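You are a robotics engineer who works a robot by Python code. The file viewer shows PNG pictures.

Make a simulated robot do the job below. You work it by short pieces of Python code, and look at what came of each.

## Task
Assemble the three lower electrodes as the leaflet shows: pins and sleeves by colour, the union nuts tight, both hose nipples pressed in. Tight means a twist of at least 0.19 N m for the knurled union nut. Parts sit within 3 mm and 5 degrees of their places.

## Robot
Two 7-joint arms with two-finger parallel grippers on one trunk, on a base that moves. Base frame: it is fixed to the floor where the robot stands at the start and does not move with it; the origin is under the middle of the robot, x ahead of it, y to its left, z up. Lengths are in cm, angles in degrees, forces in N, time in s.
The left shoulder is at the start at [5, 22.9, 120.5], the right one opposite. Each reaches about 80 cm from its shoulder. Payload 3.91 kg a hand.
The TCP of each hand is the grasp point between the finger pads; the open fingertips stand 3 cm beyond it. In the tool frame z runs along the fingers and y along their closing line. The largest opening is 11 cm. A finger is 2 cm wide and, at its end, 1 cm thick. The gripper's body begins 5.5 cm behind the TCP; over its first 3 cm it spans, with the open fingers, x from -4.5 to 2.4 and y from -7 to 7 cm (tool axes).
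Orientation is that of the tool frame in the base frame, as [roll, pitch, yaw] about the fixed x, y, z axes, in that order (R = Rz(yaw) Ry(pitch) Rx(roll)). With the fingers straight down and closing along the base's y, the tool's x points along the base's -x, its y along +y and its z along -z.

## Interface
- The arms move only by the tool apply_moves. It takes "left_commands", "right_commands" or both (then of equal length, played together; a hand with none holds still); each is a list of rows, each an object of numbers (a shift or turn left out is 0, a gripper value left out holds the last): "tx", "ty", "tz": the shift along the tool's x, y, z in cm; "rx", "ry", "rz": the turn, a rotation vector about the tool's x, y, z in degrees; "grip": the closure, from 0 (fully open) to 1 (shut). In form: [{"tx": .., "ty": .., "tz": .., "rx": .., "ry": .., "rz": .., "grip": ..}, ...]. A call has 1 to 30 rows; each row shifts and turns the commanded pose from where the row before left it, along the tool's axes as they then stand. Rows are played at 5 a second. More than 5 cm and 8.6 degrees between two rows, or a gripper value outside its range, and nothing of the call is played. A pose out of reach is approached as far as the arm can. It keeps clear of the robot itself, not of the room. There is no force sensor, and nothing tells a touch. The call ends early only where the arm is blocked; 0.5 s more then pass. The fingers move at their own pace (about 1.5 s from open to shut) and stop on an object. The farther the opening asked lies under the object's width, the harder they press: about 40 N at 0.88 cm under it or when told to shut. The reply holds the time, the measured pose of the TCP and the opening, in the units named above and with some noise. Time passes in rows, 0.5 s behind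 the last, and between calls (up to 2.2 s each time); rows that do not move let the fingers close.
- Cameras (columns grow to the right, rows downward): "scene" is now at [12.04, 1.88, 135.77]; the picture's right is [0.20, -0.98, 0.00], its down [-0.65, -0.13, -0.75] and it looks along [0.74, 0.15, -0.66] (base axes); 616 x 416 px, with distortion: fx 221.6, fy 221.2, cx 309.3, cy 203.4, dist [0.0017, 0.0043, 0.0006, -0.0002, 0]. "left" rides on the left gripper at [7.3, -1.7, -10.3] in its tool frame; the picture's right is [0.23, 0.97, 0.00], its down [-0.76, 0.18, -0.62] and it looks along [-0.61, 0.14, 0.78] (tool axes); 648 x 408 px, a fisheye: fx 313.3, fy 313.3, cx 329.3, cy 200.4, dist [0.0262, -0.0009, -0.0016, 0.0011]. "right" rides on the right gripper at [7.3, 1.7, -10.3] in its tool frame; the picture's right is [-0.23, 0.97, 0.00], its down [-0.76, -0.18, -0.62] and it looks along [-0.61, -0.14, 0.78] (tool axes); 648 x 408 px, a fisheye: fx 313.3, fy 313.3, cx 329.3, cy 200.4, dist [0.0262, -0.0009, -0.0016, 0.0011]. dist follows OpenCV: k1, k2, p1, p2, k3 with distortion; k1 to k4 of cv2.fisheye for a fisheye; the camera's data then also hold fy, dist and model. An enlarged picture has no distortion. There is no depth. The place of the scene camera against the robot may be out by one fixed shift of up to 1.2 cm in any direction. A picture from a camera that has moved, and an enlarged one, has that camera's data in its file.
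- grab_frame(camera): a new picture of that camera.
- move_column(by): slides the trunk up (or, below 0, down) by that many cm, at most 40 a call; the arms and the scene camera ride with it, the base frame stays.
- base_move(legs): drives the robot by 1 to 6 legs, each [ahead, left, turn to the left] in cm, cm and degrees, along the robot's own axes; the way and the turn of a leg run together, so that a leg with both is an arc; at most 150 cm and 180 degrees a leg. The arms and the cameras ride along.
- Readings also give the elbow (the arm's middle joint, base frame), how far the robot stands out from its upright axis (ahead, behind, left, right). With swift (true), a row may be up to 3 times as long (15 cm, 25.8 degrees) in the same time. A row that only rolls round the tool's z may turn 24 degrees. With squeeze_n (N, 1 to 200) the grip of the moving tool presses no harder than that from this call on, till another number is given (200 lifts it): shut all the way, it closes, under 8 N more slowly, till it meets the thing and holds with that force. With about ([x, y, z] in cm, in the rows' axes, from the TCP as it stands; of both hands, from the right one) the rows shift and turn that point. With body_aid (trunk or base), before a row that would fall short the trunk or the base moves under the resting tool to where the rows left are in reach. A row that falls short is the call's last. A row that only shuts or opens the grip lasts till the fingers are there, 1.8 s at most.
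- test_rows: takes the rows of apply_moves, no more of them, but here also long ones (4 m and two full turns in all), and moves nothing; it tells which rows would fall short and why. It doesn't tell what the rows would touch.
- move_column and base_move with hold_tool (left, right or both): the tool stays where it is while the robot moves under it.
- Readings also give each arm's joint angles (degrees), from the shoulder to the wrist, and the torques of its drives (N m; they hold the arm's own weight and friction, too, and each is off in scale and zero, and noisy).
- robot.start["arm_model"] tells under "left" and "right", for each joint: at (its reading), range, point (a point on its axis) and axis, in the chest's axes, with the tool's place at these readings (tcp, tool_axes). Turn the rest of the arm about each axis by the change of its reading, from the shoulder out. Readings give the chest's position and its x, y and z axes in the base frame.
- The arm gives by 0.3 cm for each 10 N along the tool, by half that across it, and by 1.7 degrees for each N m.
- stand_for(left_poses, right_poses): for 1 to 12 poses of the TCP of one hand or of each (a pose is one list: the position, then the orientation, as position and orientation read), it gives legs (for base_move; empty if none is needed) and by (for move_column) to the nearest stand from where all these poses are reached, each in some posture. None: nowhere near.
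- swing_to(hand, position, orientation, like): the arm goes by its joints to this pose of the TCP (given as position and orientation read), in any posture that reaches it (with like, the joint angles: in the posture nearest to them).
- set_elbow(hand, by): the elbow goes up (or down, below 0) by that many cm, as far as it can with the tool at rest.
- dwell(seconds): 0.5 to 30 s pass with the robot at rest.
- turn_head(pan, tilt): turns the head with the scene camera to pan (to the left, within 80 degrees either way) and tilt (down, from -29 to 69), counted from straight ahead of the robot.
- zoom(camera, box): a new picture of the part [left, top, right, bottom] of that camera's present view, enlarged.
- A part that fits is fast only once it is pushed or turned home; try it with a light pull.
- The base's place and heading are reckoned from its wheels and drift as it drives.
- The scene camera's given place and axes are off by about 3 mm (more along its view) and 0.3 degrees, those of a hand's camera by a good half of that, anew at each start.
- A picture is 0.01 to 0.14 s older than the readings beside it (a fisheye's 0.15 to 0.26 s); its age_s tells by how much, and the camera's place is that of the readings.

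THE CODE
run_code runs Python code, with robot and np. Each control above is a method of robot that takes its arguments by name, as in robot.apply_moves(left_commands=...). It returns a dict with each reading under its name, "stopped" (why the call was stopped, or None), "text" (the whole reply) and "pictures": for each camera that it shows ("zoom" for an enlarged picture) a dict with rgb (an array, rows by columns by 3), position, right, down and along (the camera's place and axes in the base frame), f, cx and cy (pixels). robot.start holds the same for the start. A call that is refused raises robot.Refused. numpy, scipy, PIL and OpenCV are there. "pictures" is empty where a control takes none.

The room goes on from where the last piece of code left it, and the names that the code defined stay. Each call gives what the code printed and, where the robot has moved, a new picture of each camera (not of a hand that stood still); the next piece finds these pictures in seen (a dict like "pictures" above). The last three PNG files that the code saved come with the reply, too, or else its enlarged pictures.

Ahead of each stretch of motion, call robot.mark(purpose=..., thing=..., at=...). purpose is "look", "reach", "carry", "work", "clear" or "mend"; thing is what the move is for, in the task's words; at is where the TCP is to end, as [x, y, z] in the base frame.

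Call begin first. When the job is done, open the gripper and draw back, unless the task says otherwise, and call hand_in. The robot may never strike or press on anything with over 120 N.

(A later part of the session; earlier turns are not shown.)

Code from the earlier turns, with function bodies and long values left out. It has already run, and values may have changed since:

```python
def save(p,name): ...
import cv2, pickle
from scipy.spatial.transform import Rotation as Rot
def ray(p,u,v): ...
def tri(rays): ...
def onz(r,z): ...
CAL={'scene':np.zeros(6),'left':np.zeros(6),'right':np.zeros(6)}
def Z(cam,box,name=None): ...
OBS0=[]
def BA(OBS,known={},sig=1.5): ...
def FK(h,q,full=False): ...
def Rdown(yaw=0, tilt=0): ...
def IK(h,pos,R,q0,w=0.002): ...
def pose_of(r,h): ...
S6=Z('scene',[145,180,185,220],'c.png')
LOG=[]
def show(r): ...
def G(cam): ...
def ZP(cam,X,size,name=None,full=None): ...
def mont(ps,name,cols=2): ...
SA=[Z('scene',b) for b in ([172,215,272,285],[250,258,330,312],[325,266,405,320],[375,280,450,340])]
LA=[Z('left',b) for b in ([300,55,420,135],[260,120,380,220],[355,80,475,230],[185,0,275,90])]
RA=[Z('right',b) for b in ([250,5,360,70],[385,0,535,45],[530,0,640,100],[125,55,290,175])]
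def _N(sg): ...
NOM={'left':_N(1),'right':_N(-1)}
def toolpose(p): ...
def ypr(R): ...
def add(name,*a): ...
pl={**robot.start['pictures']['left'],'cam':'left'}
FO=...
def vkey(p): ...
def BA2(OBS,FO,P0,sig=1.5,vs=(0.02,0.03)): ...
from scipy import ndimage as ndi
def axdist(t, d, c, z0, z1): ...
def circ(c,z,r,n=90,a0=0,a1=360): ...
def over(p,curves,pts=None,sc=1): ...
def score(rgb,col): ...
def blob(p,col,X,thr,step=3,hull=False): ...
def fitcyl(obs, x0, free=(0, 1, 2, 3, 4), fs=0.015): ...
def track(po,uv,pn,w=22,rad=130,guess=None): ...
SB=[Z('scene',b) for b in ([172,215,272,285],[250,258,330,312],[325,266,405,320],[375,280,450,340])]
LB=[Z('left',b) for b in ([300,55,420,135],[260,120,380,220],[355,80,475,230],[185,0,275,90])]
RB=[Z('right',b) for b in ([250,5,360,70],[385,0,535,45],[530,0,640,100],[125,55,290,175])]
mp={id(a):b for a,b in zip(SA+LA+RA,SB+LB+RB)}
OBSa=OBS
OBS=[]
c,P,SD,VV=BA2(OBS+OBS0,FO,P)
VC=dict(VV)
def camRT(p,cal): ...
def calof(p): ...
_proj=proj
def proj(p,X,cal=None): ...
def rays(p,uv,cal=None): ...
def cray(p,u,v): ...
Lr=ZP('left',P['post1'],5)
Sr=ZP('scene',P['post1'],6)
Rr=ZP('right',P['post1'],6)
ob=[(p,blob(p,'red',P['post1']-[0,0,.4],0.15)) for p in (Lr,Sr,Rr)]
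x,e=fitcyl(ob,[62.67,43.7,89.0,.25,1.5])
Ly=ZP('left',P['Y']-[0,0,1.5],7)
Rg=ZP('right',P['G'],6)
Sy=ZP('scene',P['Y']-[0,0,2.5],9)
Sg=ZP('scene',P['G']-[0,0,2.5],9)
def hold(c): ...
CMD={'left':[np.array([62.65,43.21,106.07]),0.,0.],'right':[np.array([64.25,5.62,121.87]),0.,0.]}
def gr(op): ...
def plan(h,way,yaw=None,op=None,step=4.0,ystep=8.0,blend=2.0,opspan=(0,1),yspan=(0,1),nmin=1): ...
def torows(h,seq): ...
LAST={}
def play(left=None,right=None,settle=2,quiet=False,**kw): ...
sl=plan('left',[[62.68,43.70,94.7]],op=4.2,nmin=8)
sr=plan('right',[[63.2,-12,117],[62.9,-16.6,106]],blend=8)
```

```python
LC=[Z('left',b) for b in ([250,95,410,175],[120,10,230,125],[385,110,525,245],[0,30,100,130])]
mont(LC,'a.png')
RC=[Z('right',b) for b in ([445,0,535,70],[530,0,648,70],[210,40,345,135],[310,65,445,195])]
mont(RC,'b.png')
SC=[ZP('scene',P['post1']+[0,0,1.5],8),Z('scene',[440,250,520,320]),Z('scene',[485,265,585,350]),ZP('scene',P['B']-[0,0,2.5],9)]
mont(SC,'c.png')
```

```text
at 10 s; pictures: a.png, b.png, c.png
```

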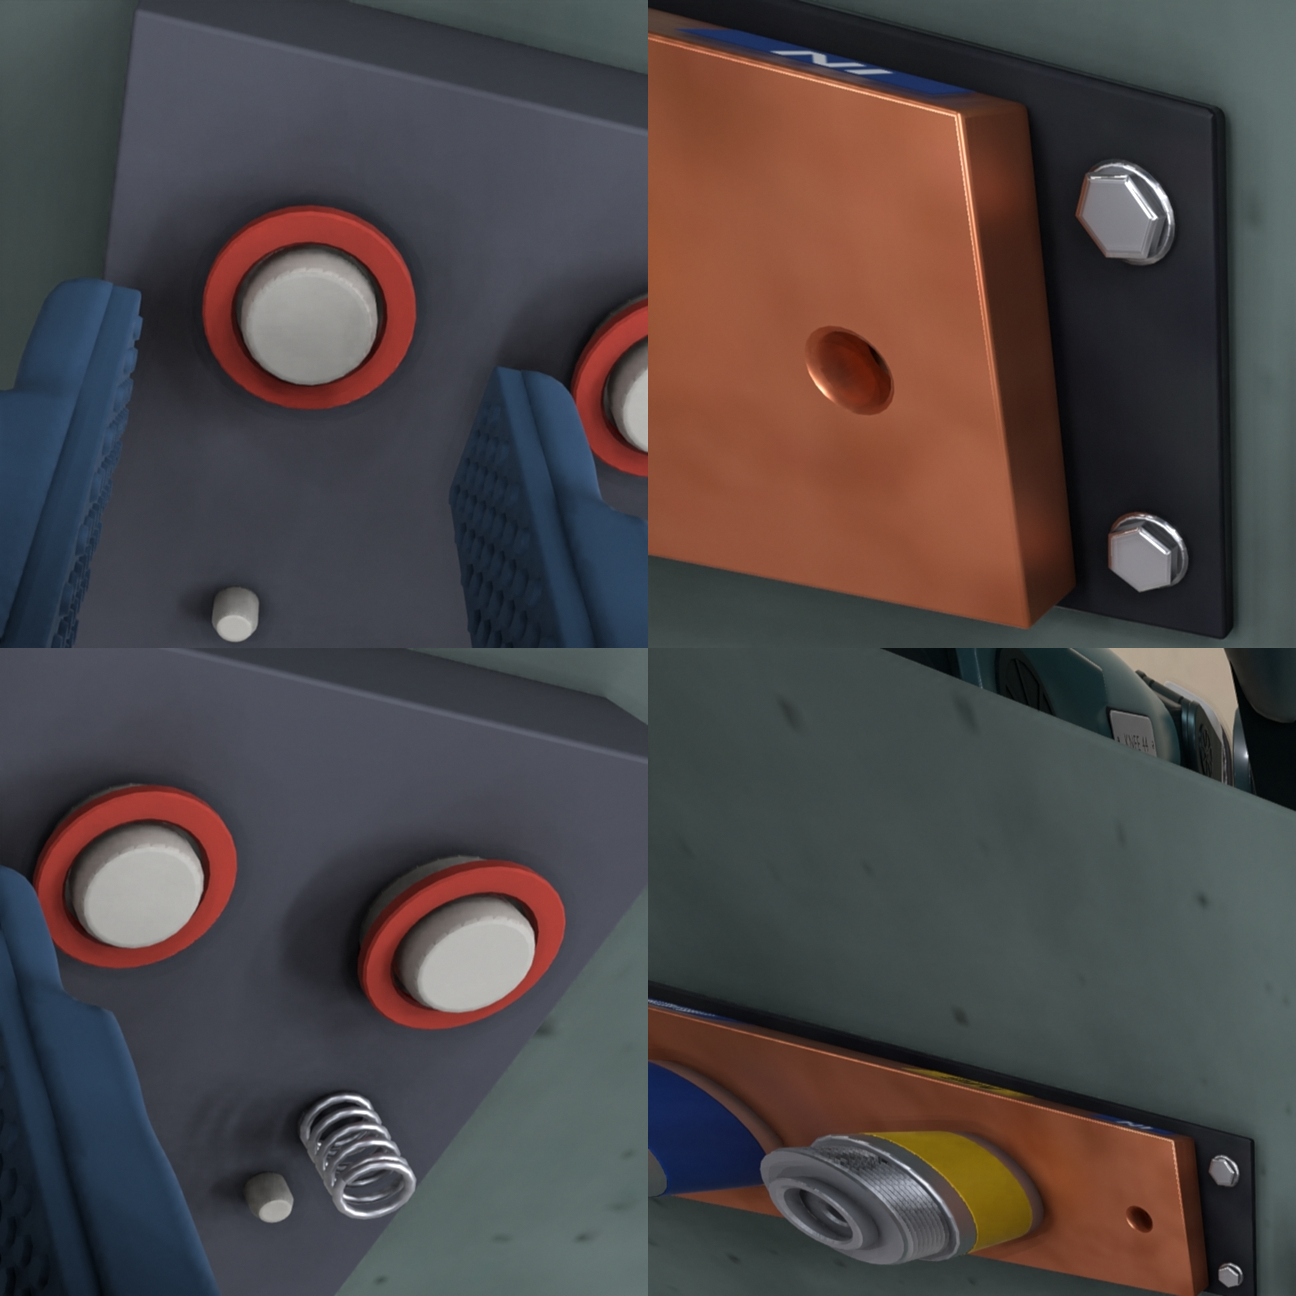

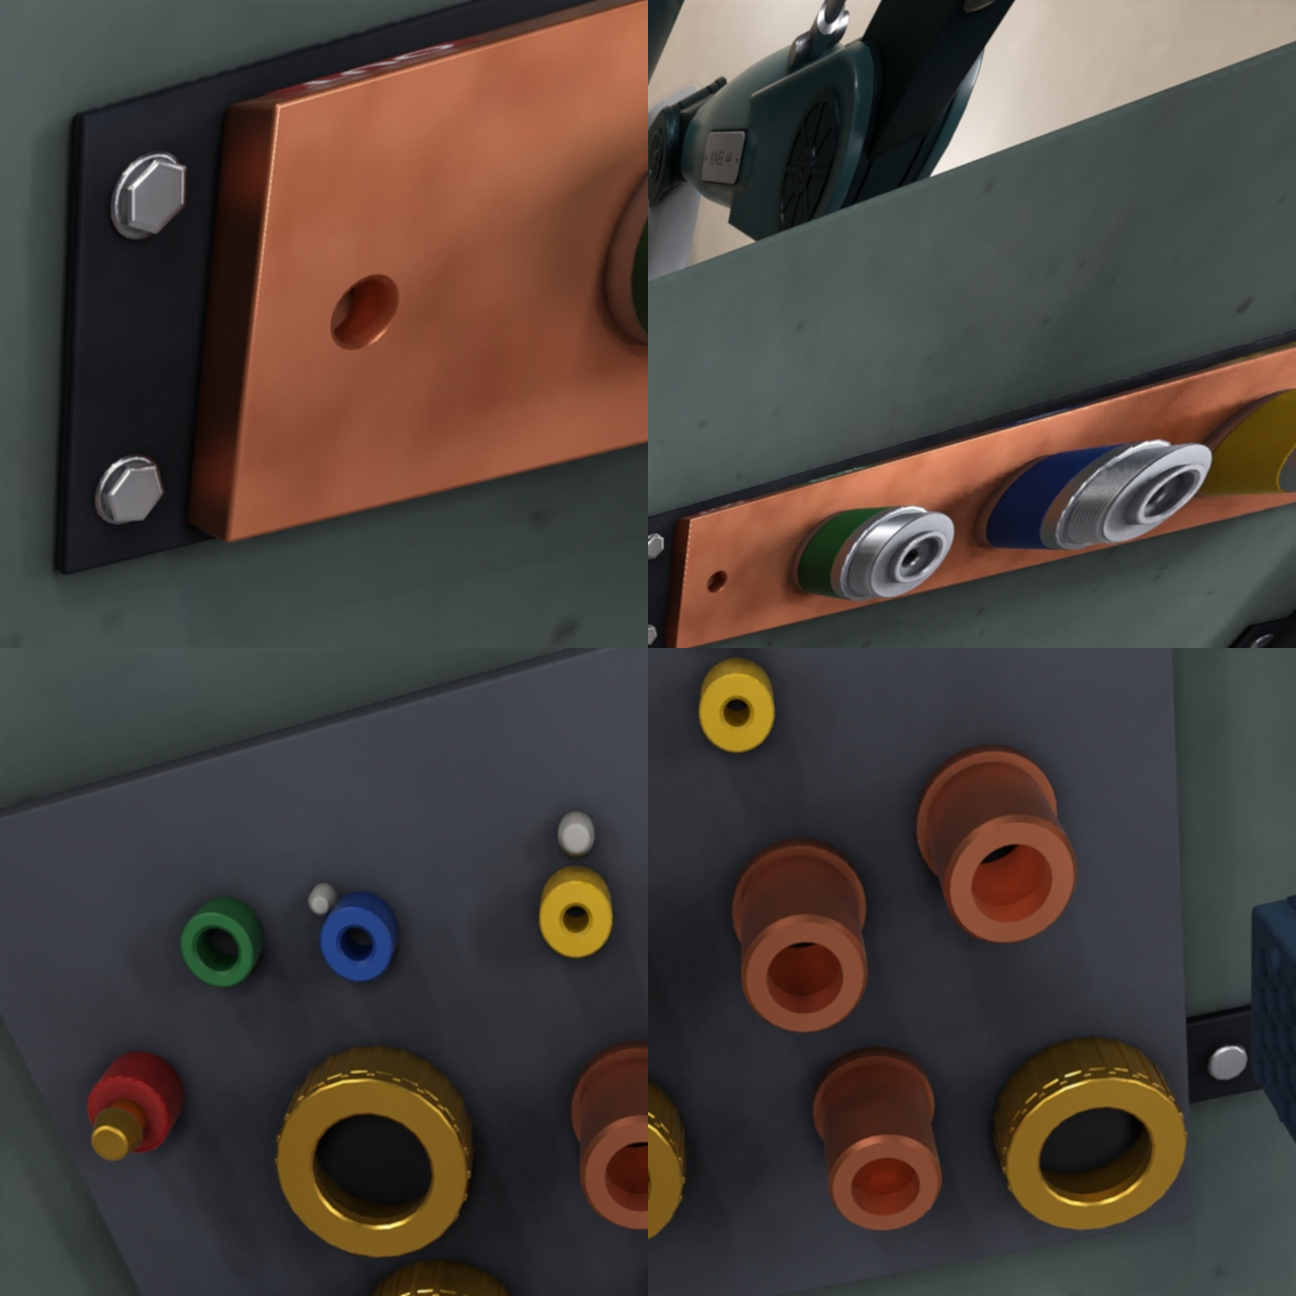

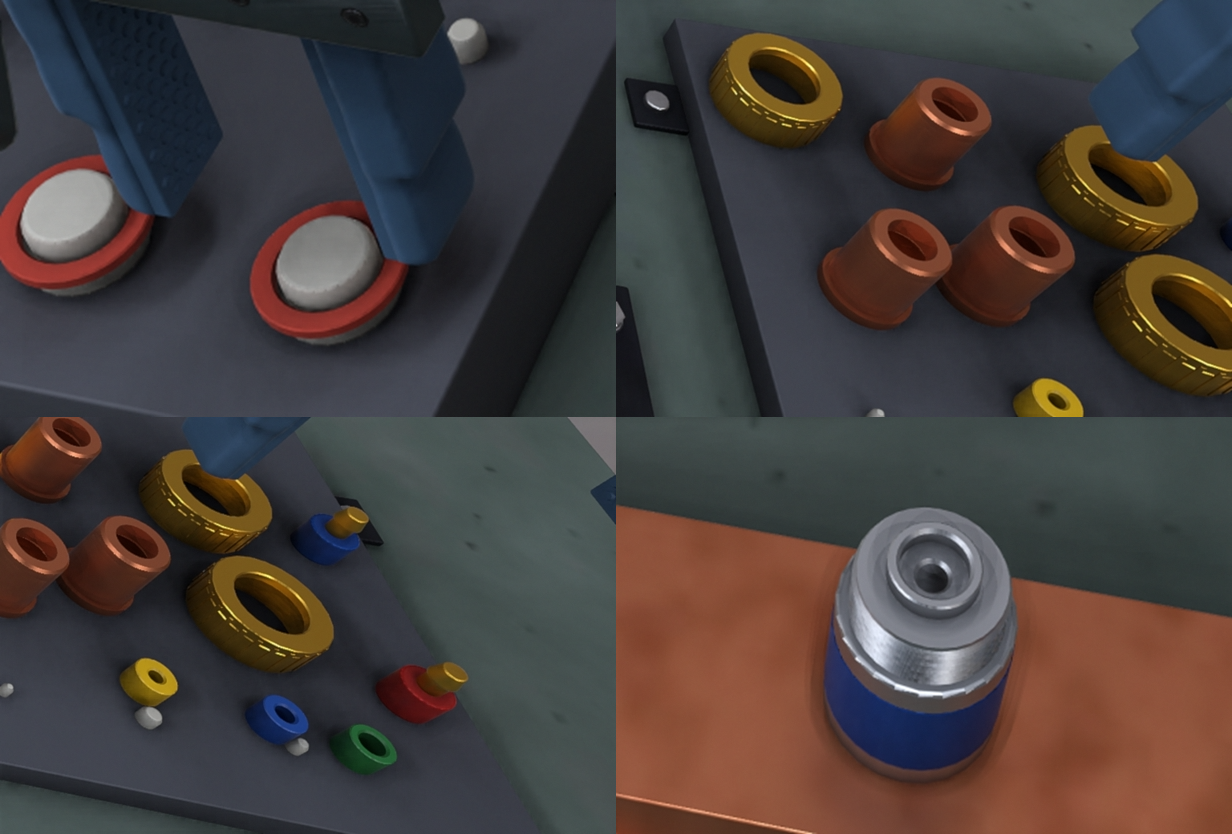

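```python
from scipy.sparse import lil_matrix
PAR={};PRI={}
def par(k,v,s=None,m=None):
    PAR[k]=np.atleast_1d(np.array(v,float))
    if s is not None: PRI[k]=(np.zeros_like(PAR[k]) if m is None else np.atleast_1d(np.array(m,float)),np.broadcast_to(np.array(s,float),PAR[k].shape).copy())
d_=np.radians
par('scene',CAL['scene'],[.7]*3+[d_(.35)]*3);par('left',CAL['left'],[.19]*3+[d_(.2)]*3);par('right',CAL['right'],[.19]*3+[d_(.2)]*3)
par('old',[.25,.17,0,0,0,.002],[.5,.5,.05,d_(.05),d_(.05),d_(.5)]);par('fing',[0,0.05,0],[.05,.07,.02])
for k,v in P.items(): par(k,v)
par('band',[1.91,88.0,90.7]);par('ringdim',[1.5,89.02,.2])
for k in 'YBG': par('h'+k,P[k][:2])
for k in '123': par('ring'+k,P['post'+k][:2])
TERMS=[]
def vw(p):
    k=vkey(p)
    if k not in PAR: par(k,np.zeros(6),[.06]*3+[d_(.06)]*3)
    return k
def calof(p): return PAR[p['cam']]+PAR.get(vkey(p),0)
def T_pt(n,p,uv,sig=1.5):
    if n not in PAR: par(n,[0,0,0])
    uv=np.array(uv,float)
    def f(c,v,X,o=None):
        if o is not None: X=Rot.from_rotvec(o[3:]).apply(X-[60,15,88])+[60,15,88]+o[:3]
        return (_proj(p,X,c+v)-uv)/sig
    TERMS.append(([p['cam'],vw(p),n]+(['old'] if p.get('old') else []),f,('pt',n,p,uv)))
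def truetool(p,cal=None,v=None):
    # the tool's pose as corrected by the view's fit
    cal=PAR[p['cam']] if cal is None else cal;v=PAR.get(vkey(p),np.zeros(6)) if v is None else v
    R,t=camRT(p,cal+v);Rn,tn=NOM[p['cam']];Rc=Rn@Rot.from_rotvec(cal[3:]).as_matrix();tc=tn+Rn@cal[:3]
    Rt=R@Rc.T;return t-Rt@tc,Rt
def T_fing(p,sd,sx,uv,op,hp=None,sig=3.):
    uv=np.array(uv,float)
    if hp is None:
        t,R=toolpose(p)
        TERMS.append(([p['cam'],'fing'],lambda c,g:(_proj(p,t+R@np.array([sx*(1+g[0]),sd*(op/2+g[1]),3+g[2]]),c)-uv)/sig,('fing',p)))
    else:
        def f(c,v,hc,hv,g):
            t,R=truetool(hp,hc,hv);return (_proj(p,t+R@np.array([sx*(1+g[0]),sd*(op/2+g[1]),3+g[2]]),c+v)-uv)/sig*1.5
        TERMS.append(([p['cam'],vw(p),hp['cam'],vw(hp),'fing'],f,('fing',p)))
def sub(uv,n=40): return uv[np.linspace(0,len(uv)-1,min(n,len(uv))).astype(int)]
def T_ring(k,p,uv):
    uv=sub(uv)
    def f(c,v,xy,dm):
        t,d=rays(p,uv,c+v);return (axdist(t,d,xy,dm[1],dm[1]+dm[2])-dm[0])/0.02
    TERMS.append(([p['cam'],vw(p),'ring'+k,'ringdim'],f,('ring',k,p,uv)))
def bandres(t,d,xy,b):
    r1=axdist(t,d,xy,b[1],b[2])-b[0];r2=axdist(t,d,xy,b[2],b[2])-b[0]
    return np.where(abs(r1)<abs(r2),r1,r2)
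COL={'Y':('yellow',.17),'B':('blue',.09),'G':('green',.055)}
def bandpts(k,p,tol=0.2):
    col,thr=COL[k];s=score(p['rgb'],col)
    xy,b=PAR['h'+k],PAR['band'];H,W=s.shape
    yy,xx=np.mgrid[:H:1,:W:1];t,d=rays(p,np.c_[xx.ravel(),yy.ravel()])
    a1=(axdist(t,d,xy,b[1],b[2])-b[0]).reshape(H,W);a2=(axdist(t,d,xy,b[2],b[2])-b[0]).reshape(H,W)
    ins=(a1<-.08)&(a2>.08)
    if ins.sum()<50: return np.zeros((0,2))
    hi=np.percentile(s[ins],70);lo=0.02 if k=='Y' else -0.03
    m=(s>(hi+lo)/2)&(a1<tol*2)&(a2>-tol*2)
    lab,n=ndi.label(m)
    if n==0: return np.zeros((0,2))
    m=lab==(1+np.argmax(np.bincount(lab.ravel())[1:]))
    big=cv2.resize(cv2.GaussianBlur(ndi.binary_fill_holes(m).astype(np.float32),(0,0),.8),None,fx=4,fy=4)>.5
    cs=(max(cv2.findContours(big.astype(np.uint8),cv2.RETR_EXTERNAL,cv2.CHAIN_APPROX_NONE)[0],key=len)[:,0,:]+.5)/4-.5
    cs=cs[(cs[:,0]>2)&(cs[:,1]>2)&(cs[:,0]<W-3)&(cs[:,1]<H-3)][::8]
    t,d=rays(p,cs);return cs[abs(bandres(t,d,xy,b))<tol]
def T_band(k,p,tol=0.2):
    uv=bandpts(k,p,tol)
    if len(uv)<10: return uv
    uv=sub(uv,50)
    def f(c,v,xy,b):
        t,d=rays(p,uv,c+v);return bandres(t,d,xy,b)/0.025
    TERMS.append(([p['cam'],vw(p),'h'+k,'band'],f,('band',k,p,uv)));return uv
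def solve(free=None,verbose=True,nfev=30):
    if free is None: free=list(dict.fromkeys(k for T in TERMS for k in T[0]))
    fs=set(free);TT=[T for T in TERMS if fs&set(T[0])]
    off={};n=0
    for k in free: off[k]=slice(n,n+len(PAR[k]));n+=len(PAR[k])
    x0=np.concatenate([PAR[k] for k in free])
    def ev(T,x): return T[1](*[x[off[k]] if k in off else PAR[k] for k in T[0]])
    x=x0.copy()
    for it in range(nfev):
        H=np.eye(n)*1e-3;g=np.zeros(n);tot=[]
        for T in TT:
            r=ev(T,x);w=1/(1+(r/1.5)**2);idx=np.concatenate([np.arange(n)[off[k]] for k in dict.fromkeys(T[0]) if k in off]);J=np.zeros((len(r),len(idx)))
            for j,i in enumerate(idx):
                x[i]+=1e-5;J[:,j]=(ev(T,x)-r)/1e-5;x[i]-=1e-5
            H[np.ix_(idx,idx)]+=J.T@(J*w[:,None]);g[idx]+=J.T@(w*r);tot.append(r)
        for k in free:
            if k in PRI:
                m,s=PRI[k];i=np.arange(n)[off[k]];H[i,i]+=1/s**2;g[i]+=(x[i]-m)/s**2
        dx=-np.linalg.solve(H,g);x+=dx
        if abs(dx).max()<1e-3: break
    sd=np.sqrt(np.diag(np.linalg.inv(H)))
    for k in free: PAR[k]=x[off[k]].copy();SDV[k]=sd[off[k]]
    for k in CAL: CAL[k]=PAR[k]
    if verbose: print('its',it,'median |r|',np.median(abs(np.concatenate(tot))))
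SDV={}
def rep(*ks):
    for k in ks:
        v,s=PAR[k].copy(),SDV.get(k,PAR[k]*0).copy()
        if len(v)==6: v[3:]=np.degrees(v[3:]);s[3:]=np.degrees(s[3:])
        print(k if isinstance(k,str) else (k[0],)+tuple(float(a) for a in k[1:]),v,'+-',s)
def views(): rep(*[k for k in PAR if not isinstance(k,str)])
for n,p,uv in OBS+OBS0:
    if n in P and n not in 'YBG': T_pt(n,p,uv,1.5)
for h,sd,sx,p,uv,op,tp in FO: T_fing(p,sd,sx,uv,op,hp=pl if p is S6 else None)
for n,p,uv in [('post1',LC[0],(310,327)),('ltFR',LC[0],(135,12)),('peg1',LC[0],(235,628)),('IN',LC[1],(201,370)),('barFL',LC[1],(312,114)),('barBL',LC[1],(381,628)),('boltFL',LC[1],(469,218)),('boltBL',LC[1],(491,559)),
 ('post2',LC[2],(139,245)),('post3',LC[2],(469,316)),('peg3',LC[2],(274,560)),
 ('OUT',RC[0],(364,312)),('barFR',RC[0],(275,105)),('barBR',RC[0],(228,542)),('boltFR',RC[0],(158,196)),('boltBR',RC[0],(135,492)),
 ('slG',RC[2],(218,298)),('slB',RC[2],(357,295)),('slY',RC[2],(576,271)),('nipR',RC[2],(110,492)),('nutC',RC[2],(372,520)),('slY',RC[3],(88,64)),('capB',RC[3],(361,235)),('capC',RC[3],(156,329)),('capA',RC[3],(238,538)),('nutA',RC[3],(448,506)),('tabL',RC[3],(580,414)),
 ('post1',SC[0],(325,254)),('post2',SC[0],(66,206)),('nutA',SC[1],(165,68)),('tabL',SC[1],(41,100)),('capA',SC[1],(338,103)),('capB',SC[1],(296,238)),('capC',SC[1],(420,236)),('slY',SC[2],(155,261)),('slB',SC[2],(285,296)),('slG',SC[2],(372,328)),('nipR',SC[2],(451,257)),('nipB',SC[2],(353,100)),('nutC',SC[2],(270,189))]: T_pt(n,p,uv,2.)
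T_fing(LC[0],-1,1,(141,291),4.19);T_fing(LC[0],1,1,(497,366),4.19);T_fing(LC[0],1,-1,(449,490),4.19)
T_fing(SC[0],1,1,(169,217),4.19,hp=LC[0]);T_fing(SC[0],1,-1,(224,137),4.19,hp=LC[0])
for p in (Lr,Sr,Rr,LC[0]): T_ring('1',p,blob(p,'red',P['post1']-[0,0,.4],0.15))
for k in '23':
    for p in (LC[2],LB[2]): T_ring(k,p,blob(p,'red',P['post'+k]-[0,0,.4],0.15))
solve()
ims=[]
for k,p in (('Y',Ly),('Y',Sy),('G',Sg),('B',SC[3]),('Y',LC[3]),('G',RC[1]),('B',RC[1]),('Y',RB[1])):
    uv=T_band(k,p,.3);ims.append(over(p,[],uv))
solve();rep('scene','left','right','fing','band','ringdim','hY','hB','hG','ring1','ring2','ring3','IN','OUT','post1','post2','post3');views()
mont(ims[:6],'a.png',3)
print(truetool(LC[0])[0],ypr(truetool(LC[0])[1]))
```

```text
its 9 median |r| 0.24826059364703723
its 13 median |r| 0.35833246947787556
scene [-0.801 -0.532 -0.042 -0.069 -0.213  0.05 ] +- [0.077 0.081 0.081 0.086 0.074 0.059]
left [ 0.299 -0.161  0.077 -0.095 -0.281  0.182] +- [0.023 0.03  0.07  0.085 0.071 0.056]
right [-0.018 -0.089 -0.281 -0.151 -0.274 -0.027] +- [0.023 0.03  0.072 0.088 0.068 0.052]
fing [-0.022  0.062  0.   ] +- [0.008 0.025 0.02 ]
band [ 1.954 88.166 90.726] +- [0.004 0.085 0.082]
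ringdim [ 1.503 89.026  0.205] +- [0.004 0.083 0.01 ]
hY [61.457 25.629] +- [0.051 0.035]
hB [61.48  16.159] +- [0.053 0.042]
hG [61.513  6.613] +- [0.054 0.037]
ring1 [62.673 43.635] +- [0.055 0.044]
ring2 [62.66  49.123] +- [0.057 0.05 ]
ring3 [62.651 54.603] +- [0.059 0.059]
IN [61.481 31.643 87.431] +- [0.055 0.041 0.088]
OUT [61.458  0.653 87.536] +- [0.061 0.046 0.101]
post1 [62.675 43.649 89.614] +- [0.06  0.048 0.095]
post2 [62.658 49.143 89.614] +- [0.062 0.057 0.099]
post3 [62.629 54.559 89.662] +- [0.07  0.088 0.116]
('scene', 36.08, 17.66, 135.66) [ 0.012  0.006  0.006  0.01   0.003 -0.022] +- [0.049 0.047 0.044 0.048 0.046 0.042]
('left', 55.41, 41.53, 116.41) [-0.013 -0.093  0.033  0.002 -0.051  0.029] +- [0.041 0.039 0.038 0.053 0.046 0.04 ]
('right', 56.96, 7.37, 132.19) [ 0.016  0.106  0.08  -0.115 -0.009  0.024] +- [0.042 0.042 0.041 0.051 0.046 0.041]
('scene', 12.04, 1.88, 135.77) [ 0.001 -0.003 -0.03   0.001 -0.037  0.01 ] +- [0.052 0.05  0.049 0.05  0.048 0.047]
('right', 33.06, -8.37, 132.2) [ 0.038  0.039  0.005 -0.03   0.014  0.042] +- [0.051 0.052 0.048 0.052 0.049 0.047]
('left', 26.0, 23.39, 125.09) [-0.021 -0.046  0.008  0.033 -0.018  0.012] +- [0.051 0.048 0.049 0.053 0.051 0.048]
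('left', 55.59, 41.91, 105.01) [ 0.036 -0.082 -0.049  0.007  0.022  0.019] +- [0.041 0.038 0.039 0.054 0.044 0.039]
('right', 55.6, -14.73, 116.35) [ 0.017  0.06  -0.084  0.075 -0.017 -0.035] +- [0.05  0.044 0.043 0.054 0.051 0.044]
('scene', 36.1, 17.68, 135.78) [-0.019 -0.007  0.024 -0.013  0.028  0.014] +- [0.049 0.048 0.045 0.05  0.046 0.043]
[62.68  43.604 94.62 ] [-0.101  0.355 -0.165]
at 10 s; pictures: a.png
```

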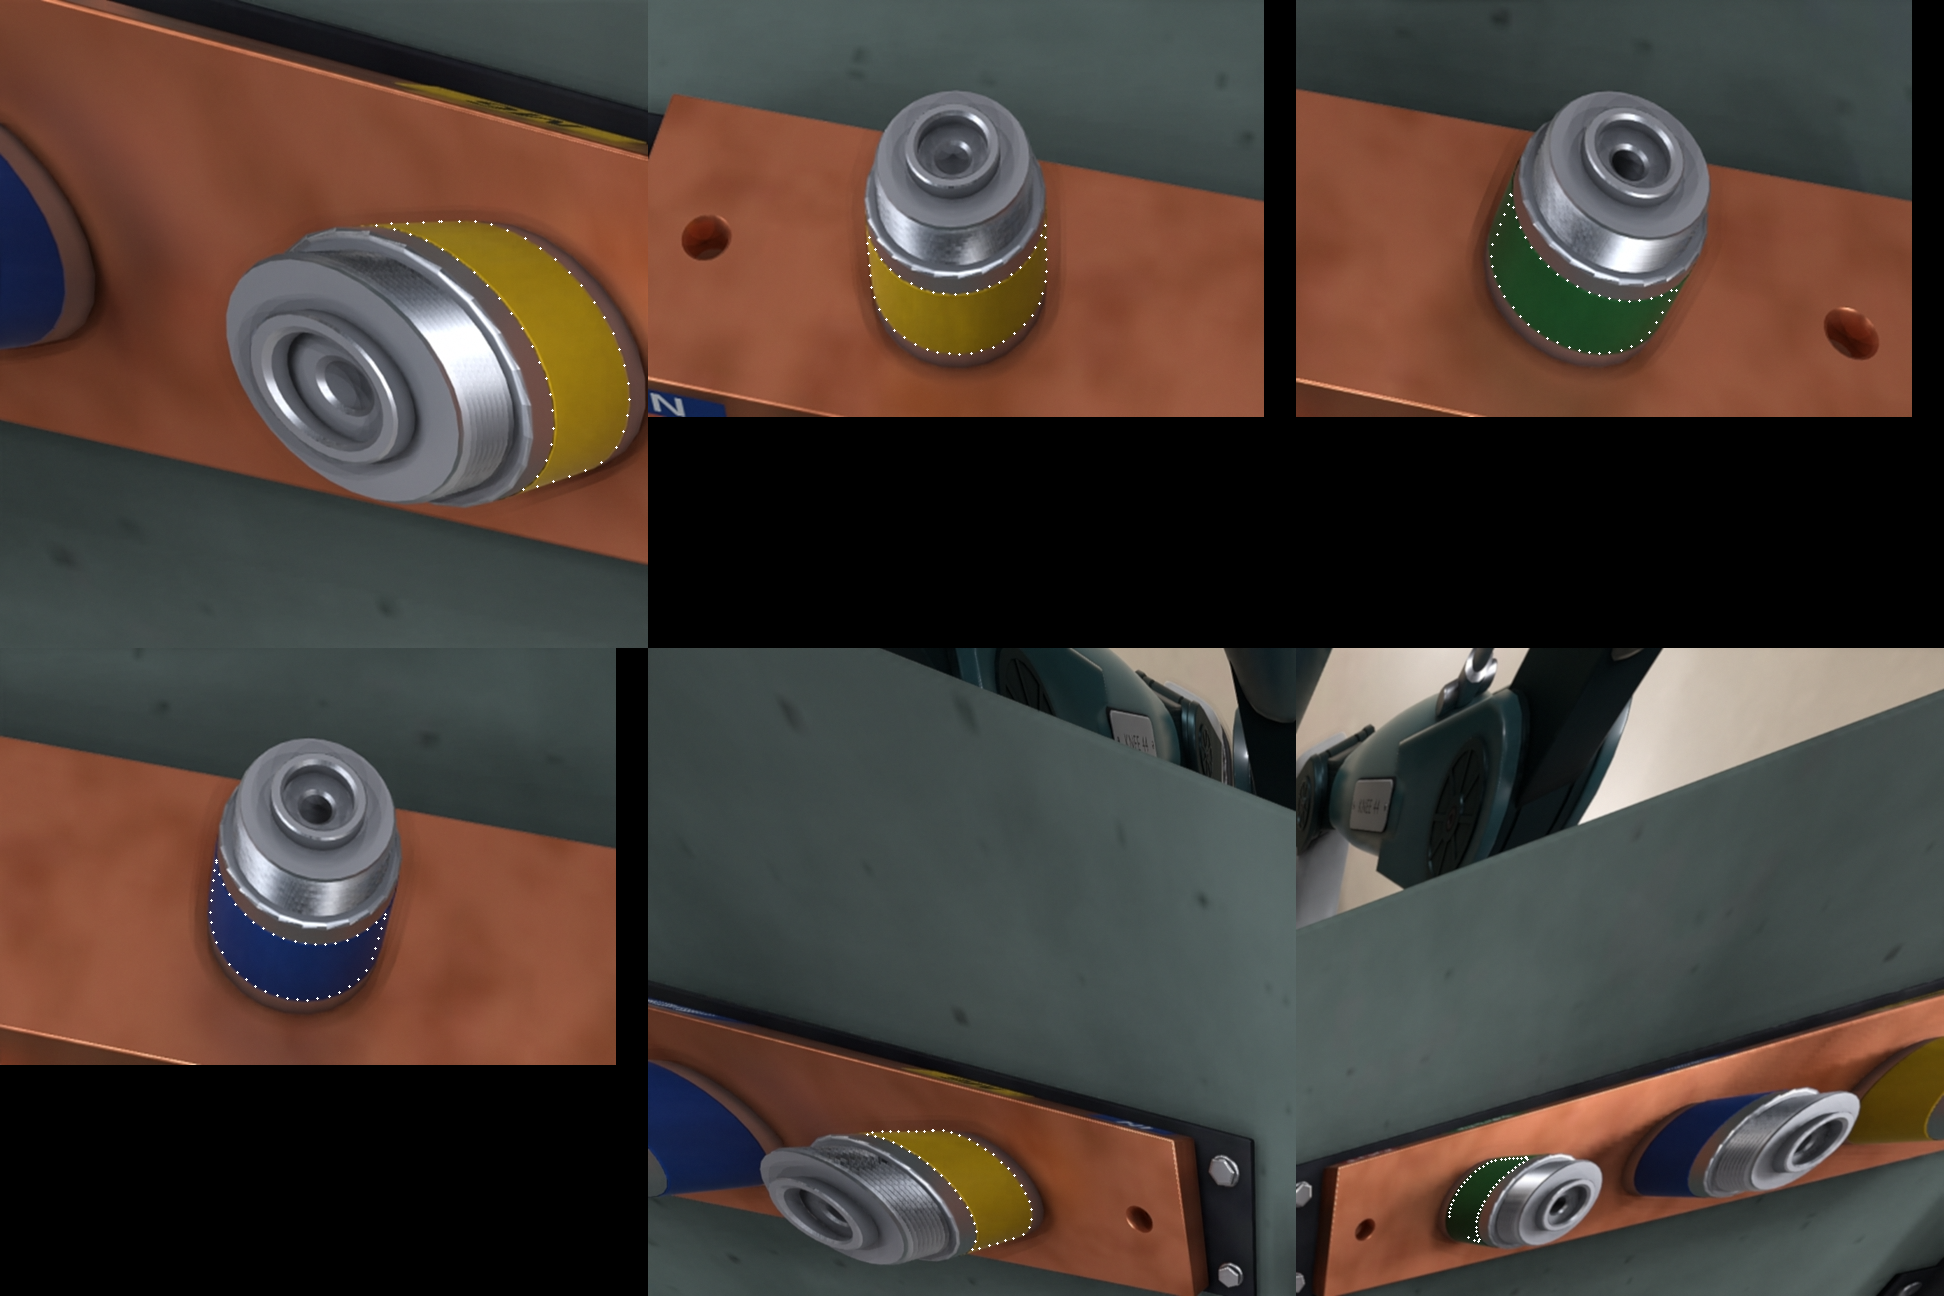

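```python
def tip(p):
    t,R=truetool(p);return t+R@[0,0,3.]
e=np.r_[PAR['ring1'],PAR['ringdim'][1]-0.15]-tip(LC[0]);print(e)
r=play(plan('left',[CMD['left'][0]+e],nmin=4))
Lx=ZP('left',np.r_[PAR['ring1'],89.1],7);L2_=ZP('left',np.r_[(PAR['ring2']+PAR['ring3'])/2,89.1],8);Sx=ZP('scene',np.r_[PAR['ring1'],89.5],6);L3_=Z('left',[110,20,215,150])
T_ring('1',Lx,blob(Lx,'red',np.r_[PAR['ring1'],89.1],0.15))
T_ring('3',L2_,blob(L2_,'red',np.r_[PAR['ring3'],89.1],0.15))
solve([vkey(Lx)]);rep(vkey(Lx));print(tip(Lx),PAR['ring1'],PAR['ringdim'])
mont([Lx,L2_,Sx,L3_],'a.png')
```

```text
[ 0.011  0.036 -2.744]
left t 11.3 cmd [62.691 43.736 91.956] 0.0 read [62.53, 43.7, 91.85] [-179.9, -0.5, 179.8] cam [62.582 43.735 91.854] [-0.06  0.35 -0.18] open 4.19 q [85.1, 64.8, -103.1, 116.9, 80.3, -75.6, 53.4] tq [9.23, 2.14, 5.34, 1.17, -0.07, 0.03, 0.0] chest [24.04, 15.75, 120.49]
its 2 median |r| 0.25923804925556126
('left', 55.39, 42.05, 102.23) [-0.129  0.064  0.037 -0.004 -0.026 -0.021] +- [0.015 0.015 0.013 0.056 0.052 0.027]
[62.667 43.615 88.866] [62.673 43.635] [ 1.503 89.026  0.205]
at 11 s; pictures: scene, left, a.png
```

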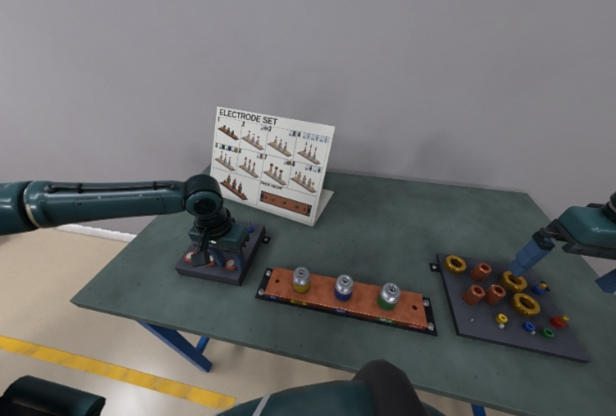

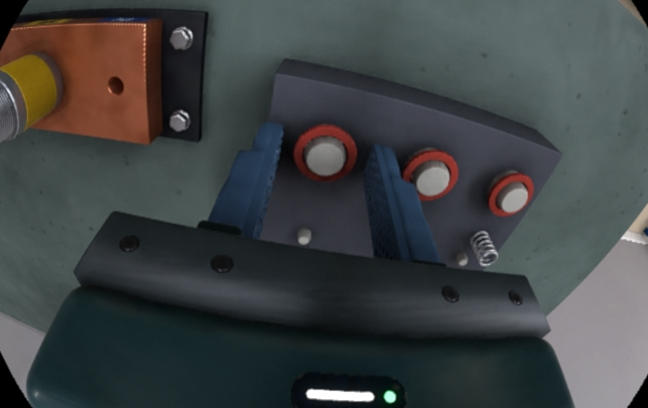

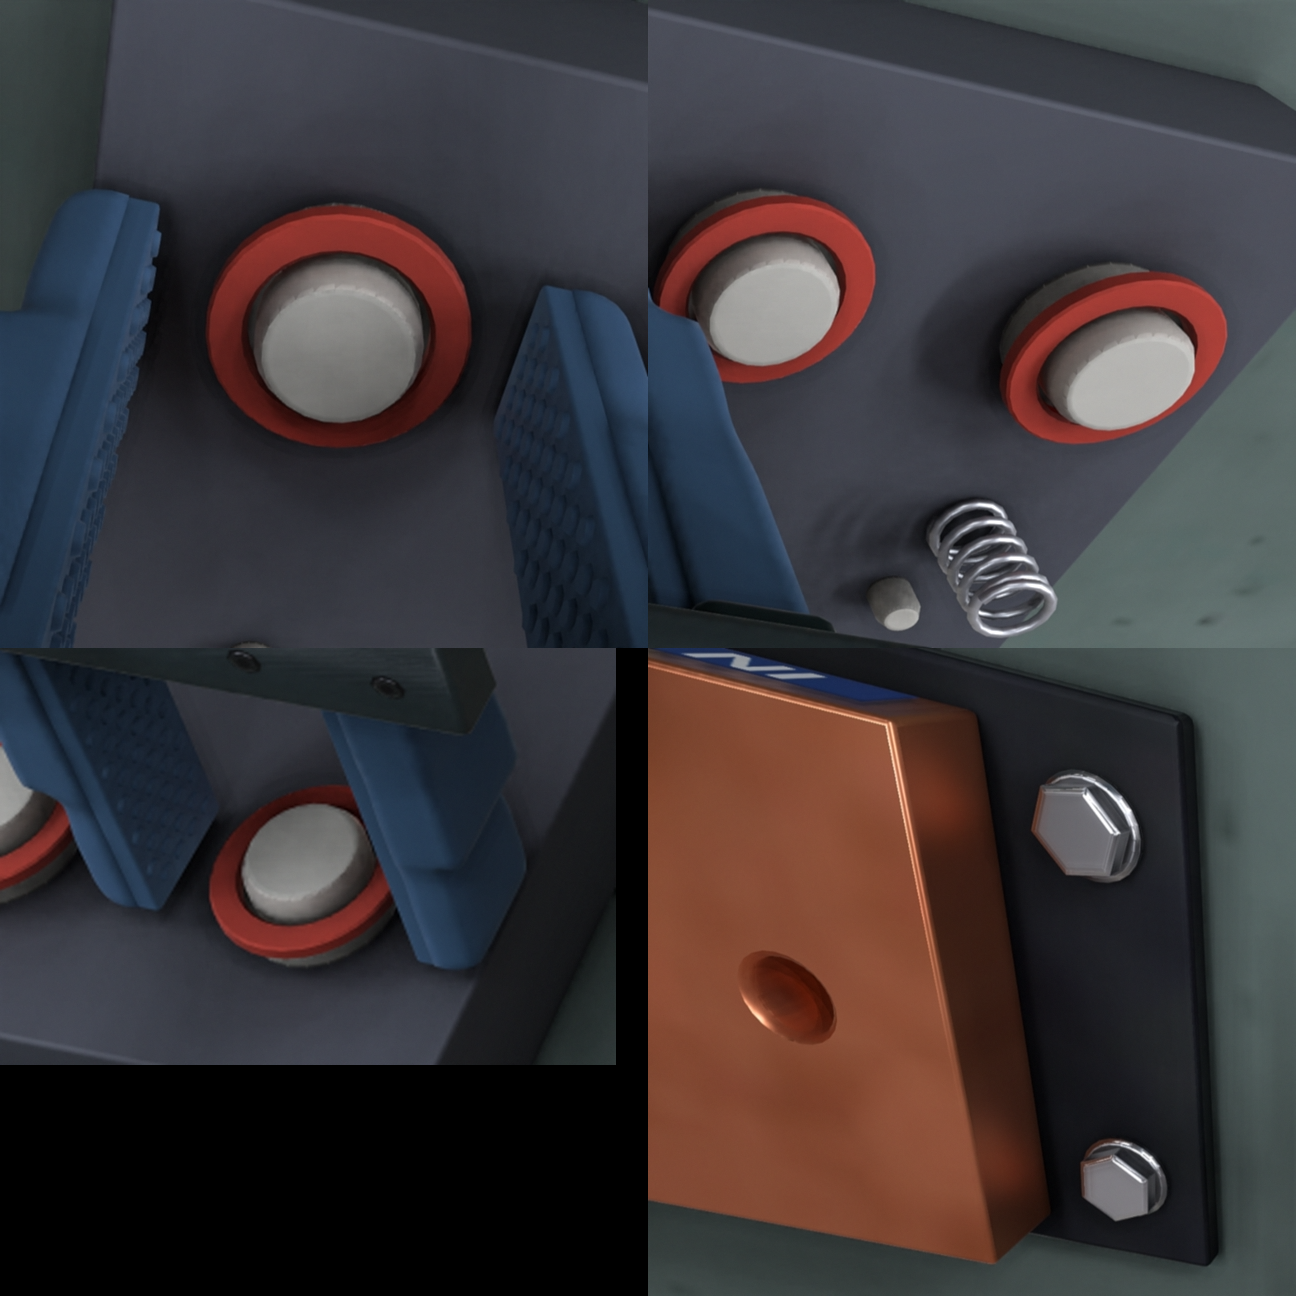

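```python
def grip(h,op,**kw):
    p,y,g=CMD[h];return play(**{h:[(p,y,gr(op))]},settle=kw.pop('settle',1),**kw)
def totool(p):
    # the picture's camera expressed in the tool frame, turned to base-like axes (x ahead, y left, z up), origin at the fingertips' middle
    cal=PAR[p['cam']];Rn,tn=NOM[p['cam']];F=np.diag([-1.,1,-1]);q=dict(p)
    Rc=F@Rn@Rot.from_rotvec(cal[3:]).as_matrix();tc=F@(tn+Rn@cal[:3]-[0,0,3.])
    q.update(position=tc,right=Rc[:,0],down=Rc[:,1],along=Rc[:,2],cam='none');return q
PAR['none']=np.zeros(6)
def ZT(h,X,size):
    p=G(h);t,R=toolpose(p);return ZP(h,t+R@(np.diag([-1.,1,-1])@np.array(X,float)+[0,0,3.]),size,full=p)
r=grip('left',0,squeeze_n=10)
Lx=ZT('left',[0,0,.2],5);q=totool(Lx)
uv=blob(q,'red',[0,0,.25],.15);x,e=fitcyl([(q,uv)],[0,0,.15,.205,1.503],free=(0,1,2));print(x,e)
mont([over(q,[circ(x,x[2],x[4]),circ(x,x[2]+x[3],x[4])]),ZP('scene',np.r_[PAR['ring1'],89.5],6)],'a.png')
```

```text
left t 12.9 cmd [62.691 43.736 91.956] 0.0 read [62.52, 43.7, 91.85] [-179.9, -0.5, 179.8] cam [62.582 43.745 91.854] [-0.07  0.35 -0.18] open 2.91 q [85.1, 64.9, -103.1, 116.9, 80.3, -75.6, 53.4] tq [9.39, 1.38, 5.35, 0.9, -0.05, 0.03, -0.04] chest [24.04, 15.75, 120.49]
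[ 0.048 -0.006  0.154  0.205  1.503] 0.006473863415712544
at 13 s; pictures: scene, left, a.png
```

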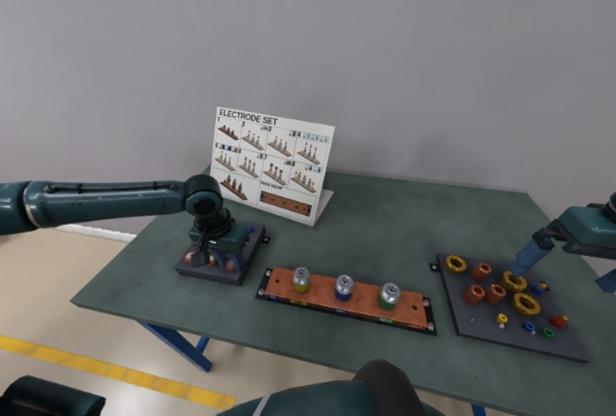

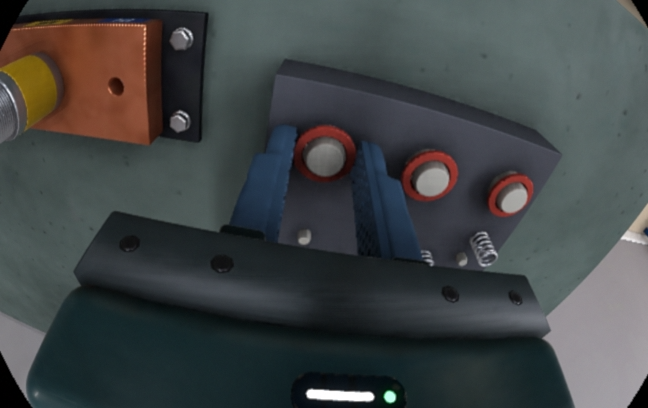

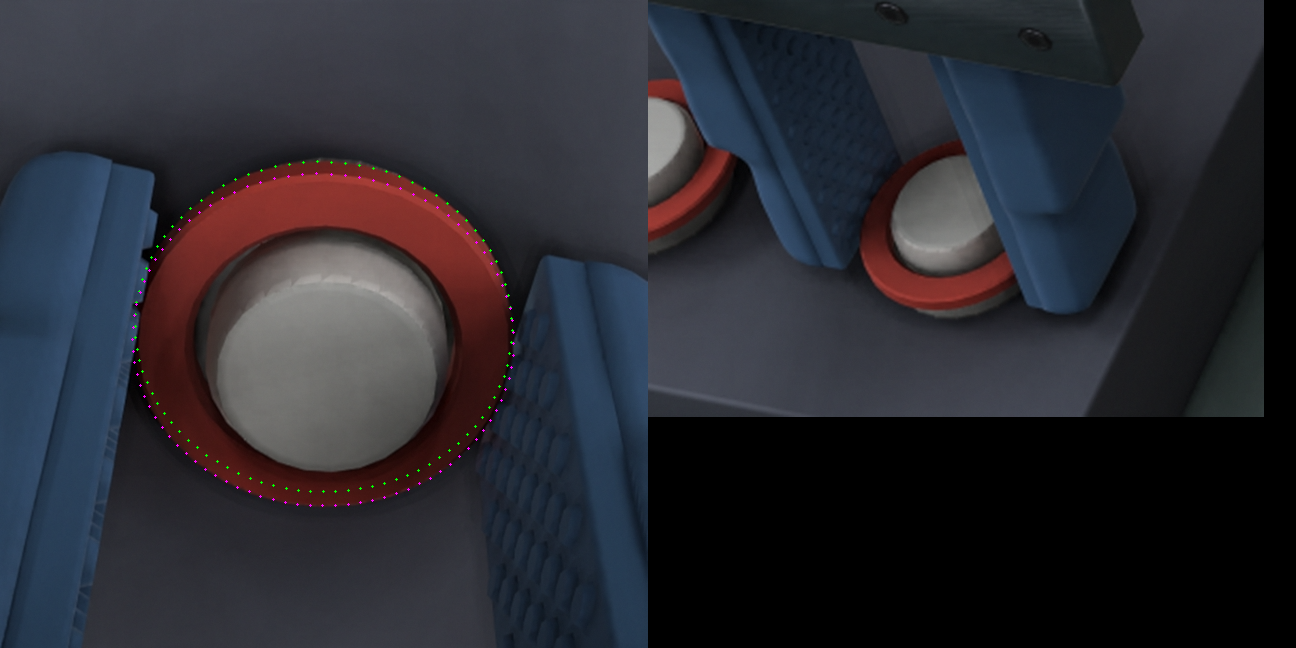

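```python
OFF={'left':np.array([-0.024,-0.121,-3.09]),'right':np.array([0,0,-3.])}
def cur(h): return CMD[h][0]+OFF[h]
def path(h,way,**kw): return plan(h,[np.array(w,float)-OFF[h] for w in way],**kw)
def mark(purpose,thing,X): robot.mark(purpose=purpose,thing=thing,at=[round(float(X[0]),2),round(float(X[1]),2),round(float(X[2])+3,2)])
def H(k,z,dx=0,dy=0): return np.array([PAR['h'+k][0]+dx,PAR['h'+k][1]+dy,z])
def up(h,z): c=cur(h);return np.array([c[0],c[1],z])
def locate(h,ks='YBG',extra=(),size=7.5,tol=.25):
    # refine the hand's pose from the colour bands in its own camera
    full=G(h);v=vw(full);ims=[]
    t,R=toolpose(full);d=cur(h)-(t+R@[0,0,3.]);Rc,_=camRT(full,np.zeros(6));PAR[v][:3]=Rc.T@d
    for k in ks:
        u=proj(full,H(k,89.5))
        if not(15<u[0]<633 and 8<u[1]<270): continue
        p=ZP(h,H(k,90.3),size,full=full);uv=T_band(k,p,tol);ims.append((k,p,uv))
    solve([v],verbose=False)
    X=tip(full);res=[]
    for k,p,uv in ims:
        if len(uv)>=10: t,d=rays(p,uv);res.append((k,len(uv),round(float(np.median(abs(bandres(t,d,PAR['h'+k],PAR['band'])))),3)))
    print('tip',X,'expected',cur(h),'diff',X-cur(h),'sd',SDV[v][:3],'tilt',np.round(np.degrees(Rot.from_matrix(truetool(full)[1]@Rdown(CMD[h][1]).T).as_rotvec()),2),res)
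    return full,ims
mark('carry','O-ring',H('Y',93.0))
r=play(path('left',[up('left',95.6),H('Y',95.6),H('Y',95.2)],blend=3))
full,ims=locate('left')
Lx=ZT('left',[0,0,.2],6);q=totool(Lx)
uv=blob(q,'red',[0,0,.25],.19);x,e=fitcyl([(q,uv)],[0,0,.15,.205,1.503],free=(0,1,2));print(x,e)
mont([over(q,[circ(x,x[2],x[4]),circ(x,x[2]+x[3],x[4])])]+[over(p,[],uv) for k,p,uv in ims],'a.png')
```

```text
left t 15.2 cmd [61.481 25.75  98.29 ] 0.0 read [61.43, 25.71, 98.18] [-180.0, -0.1, 179.8] cam [61.165 25.747 98.392] [-0.09  0.28 -0.21] open 2.91 q [92.0, 35.4, -98.2, 117.8, 88.4, -83.0, 82.3] tq [11.4, 1.23, 5.37, 0.56, -0.16, 0.1, 0.0] chest [24.04, 15.73, 120.29]
tip [61.344 25.707 95.279] expected [61.457 25.629 95.2  ] diff [-0.113  0.078  0.079] sd [0.016 0.018 0.017] tilt [-0.09  0.26 -0.15] [('Y', 50, 0.01), ('B', 50, 0.009), ('G', 50, 0.016)]
[0.111 0.015 0.038 0.205 1.503] 1.2276460076527271
at 15 s; pictures: scene, left, a.png
```

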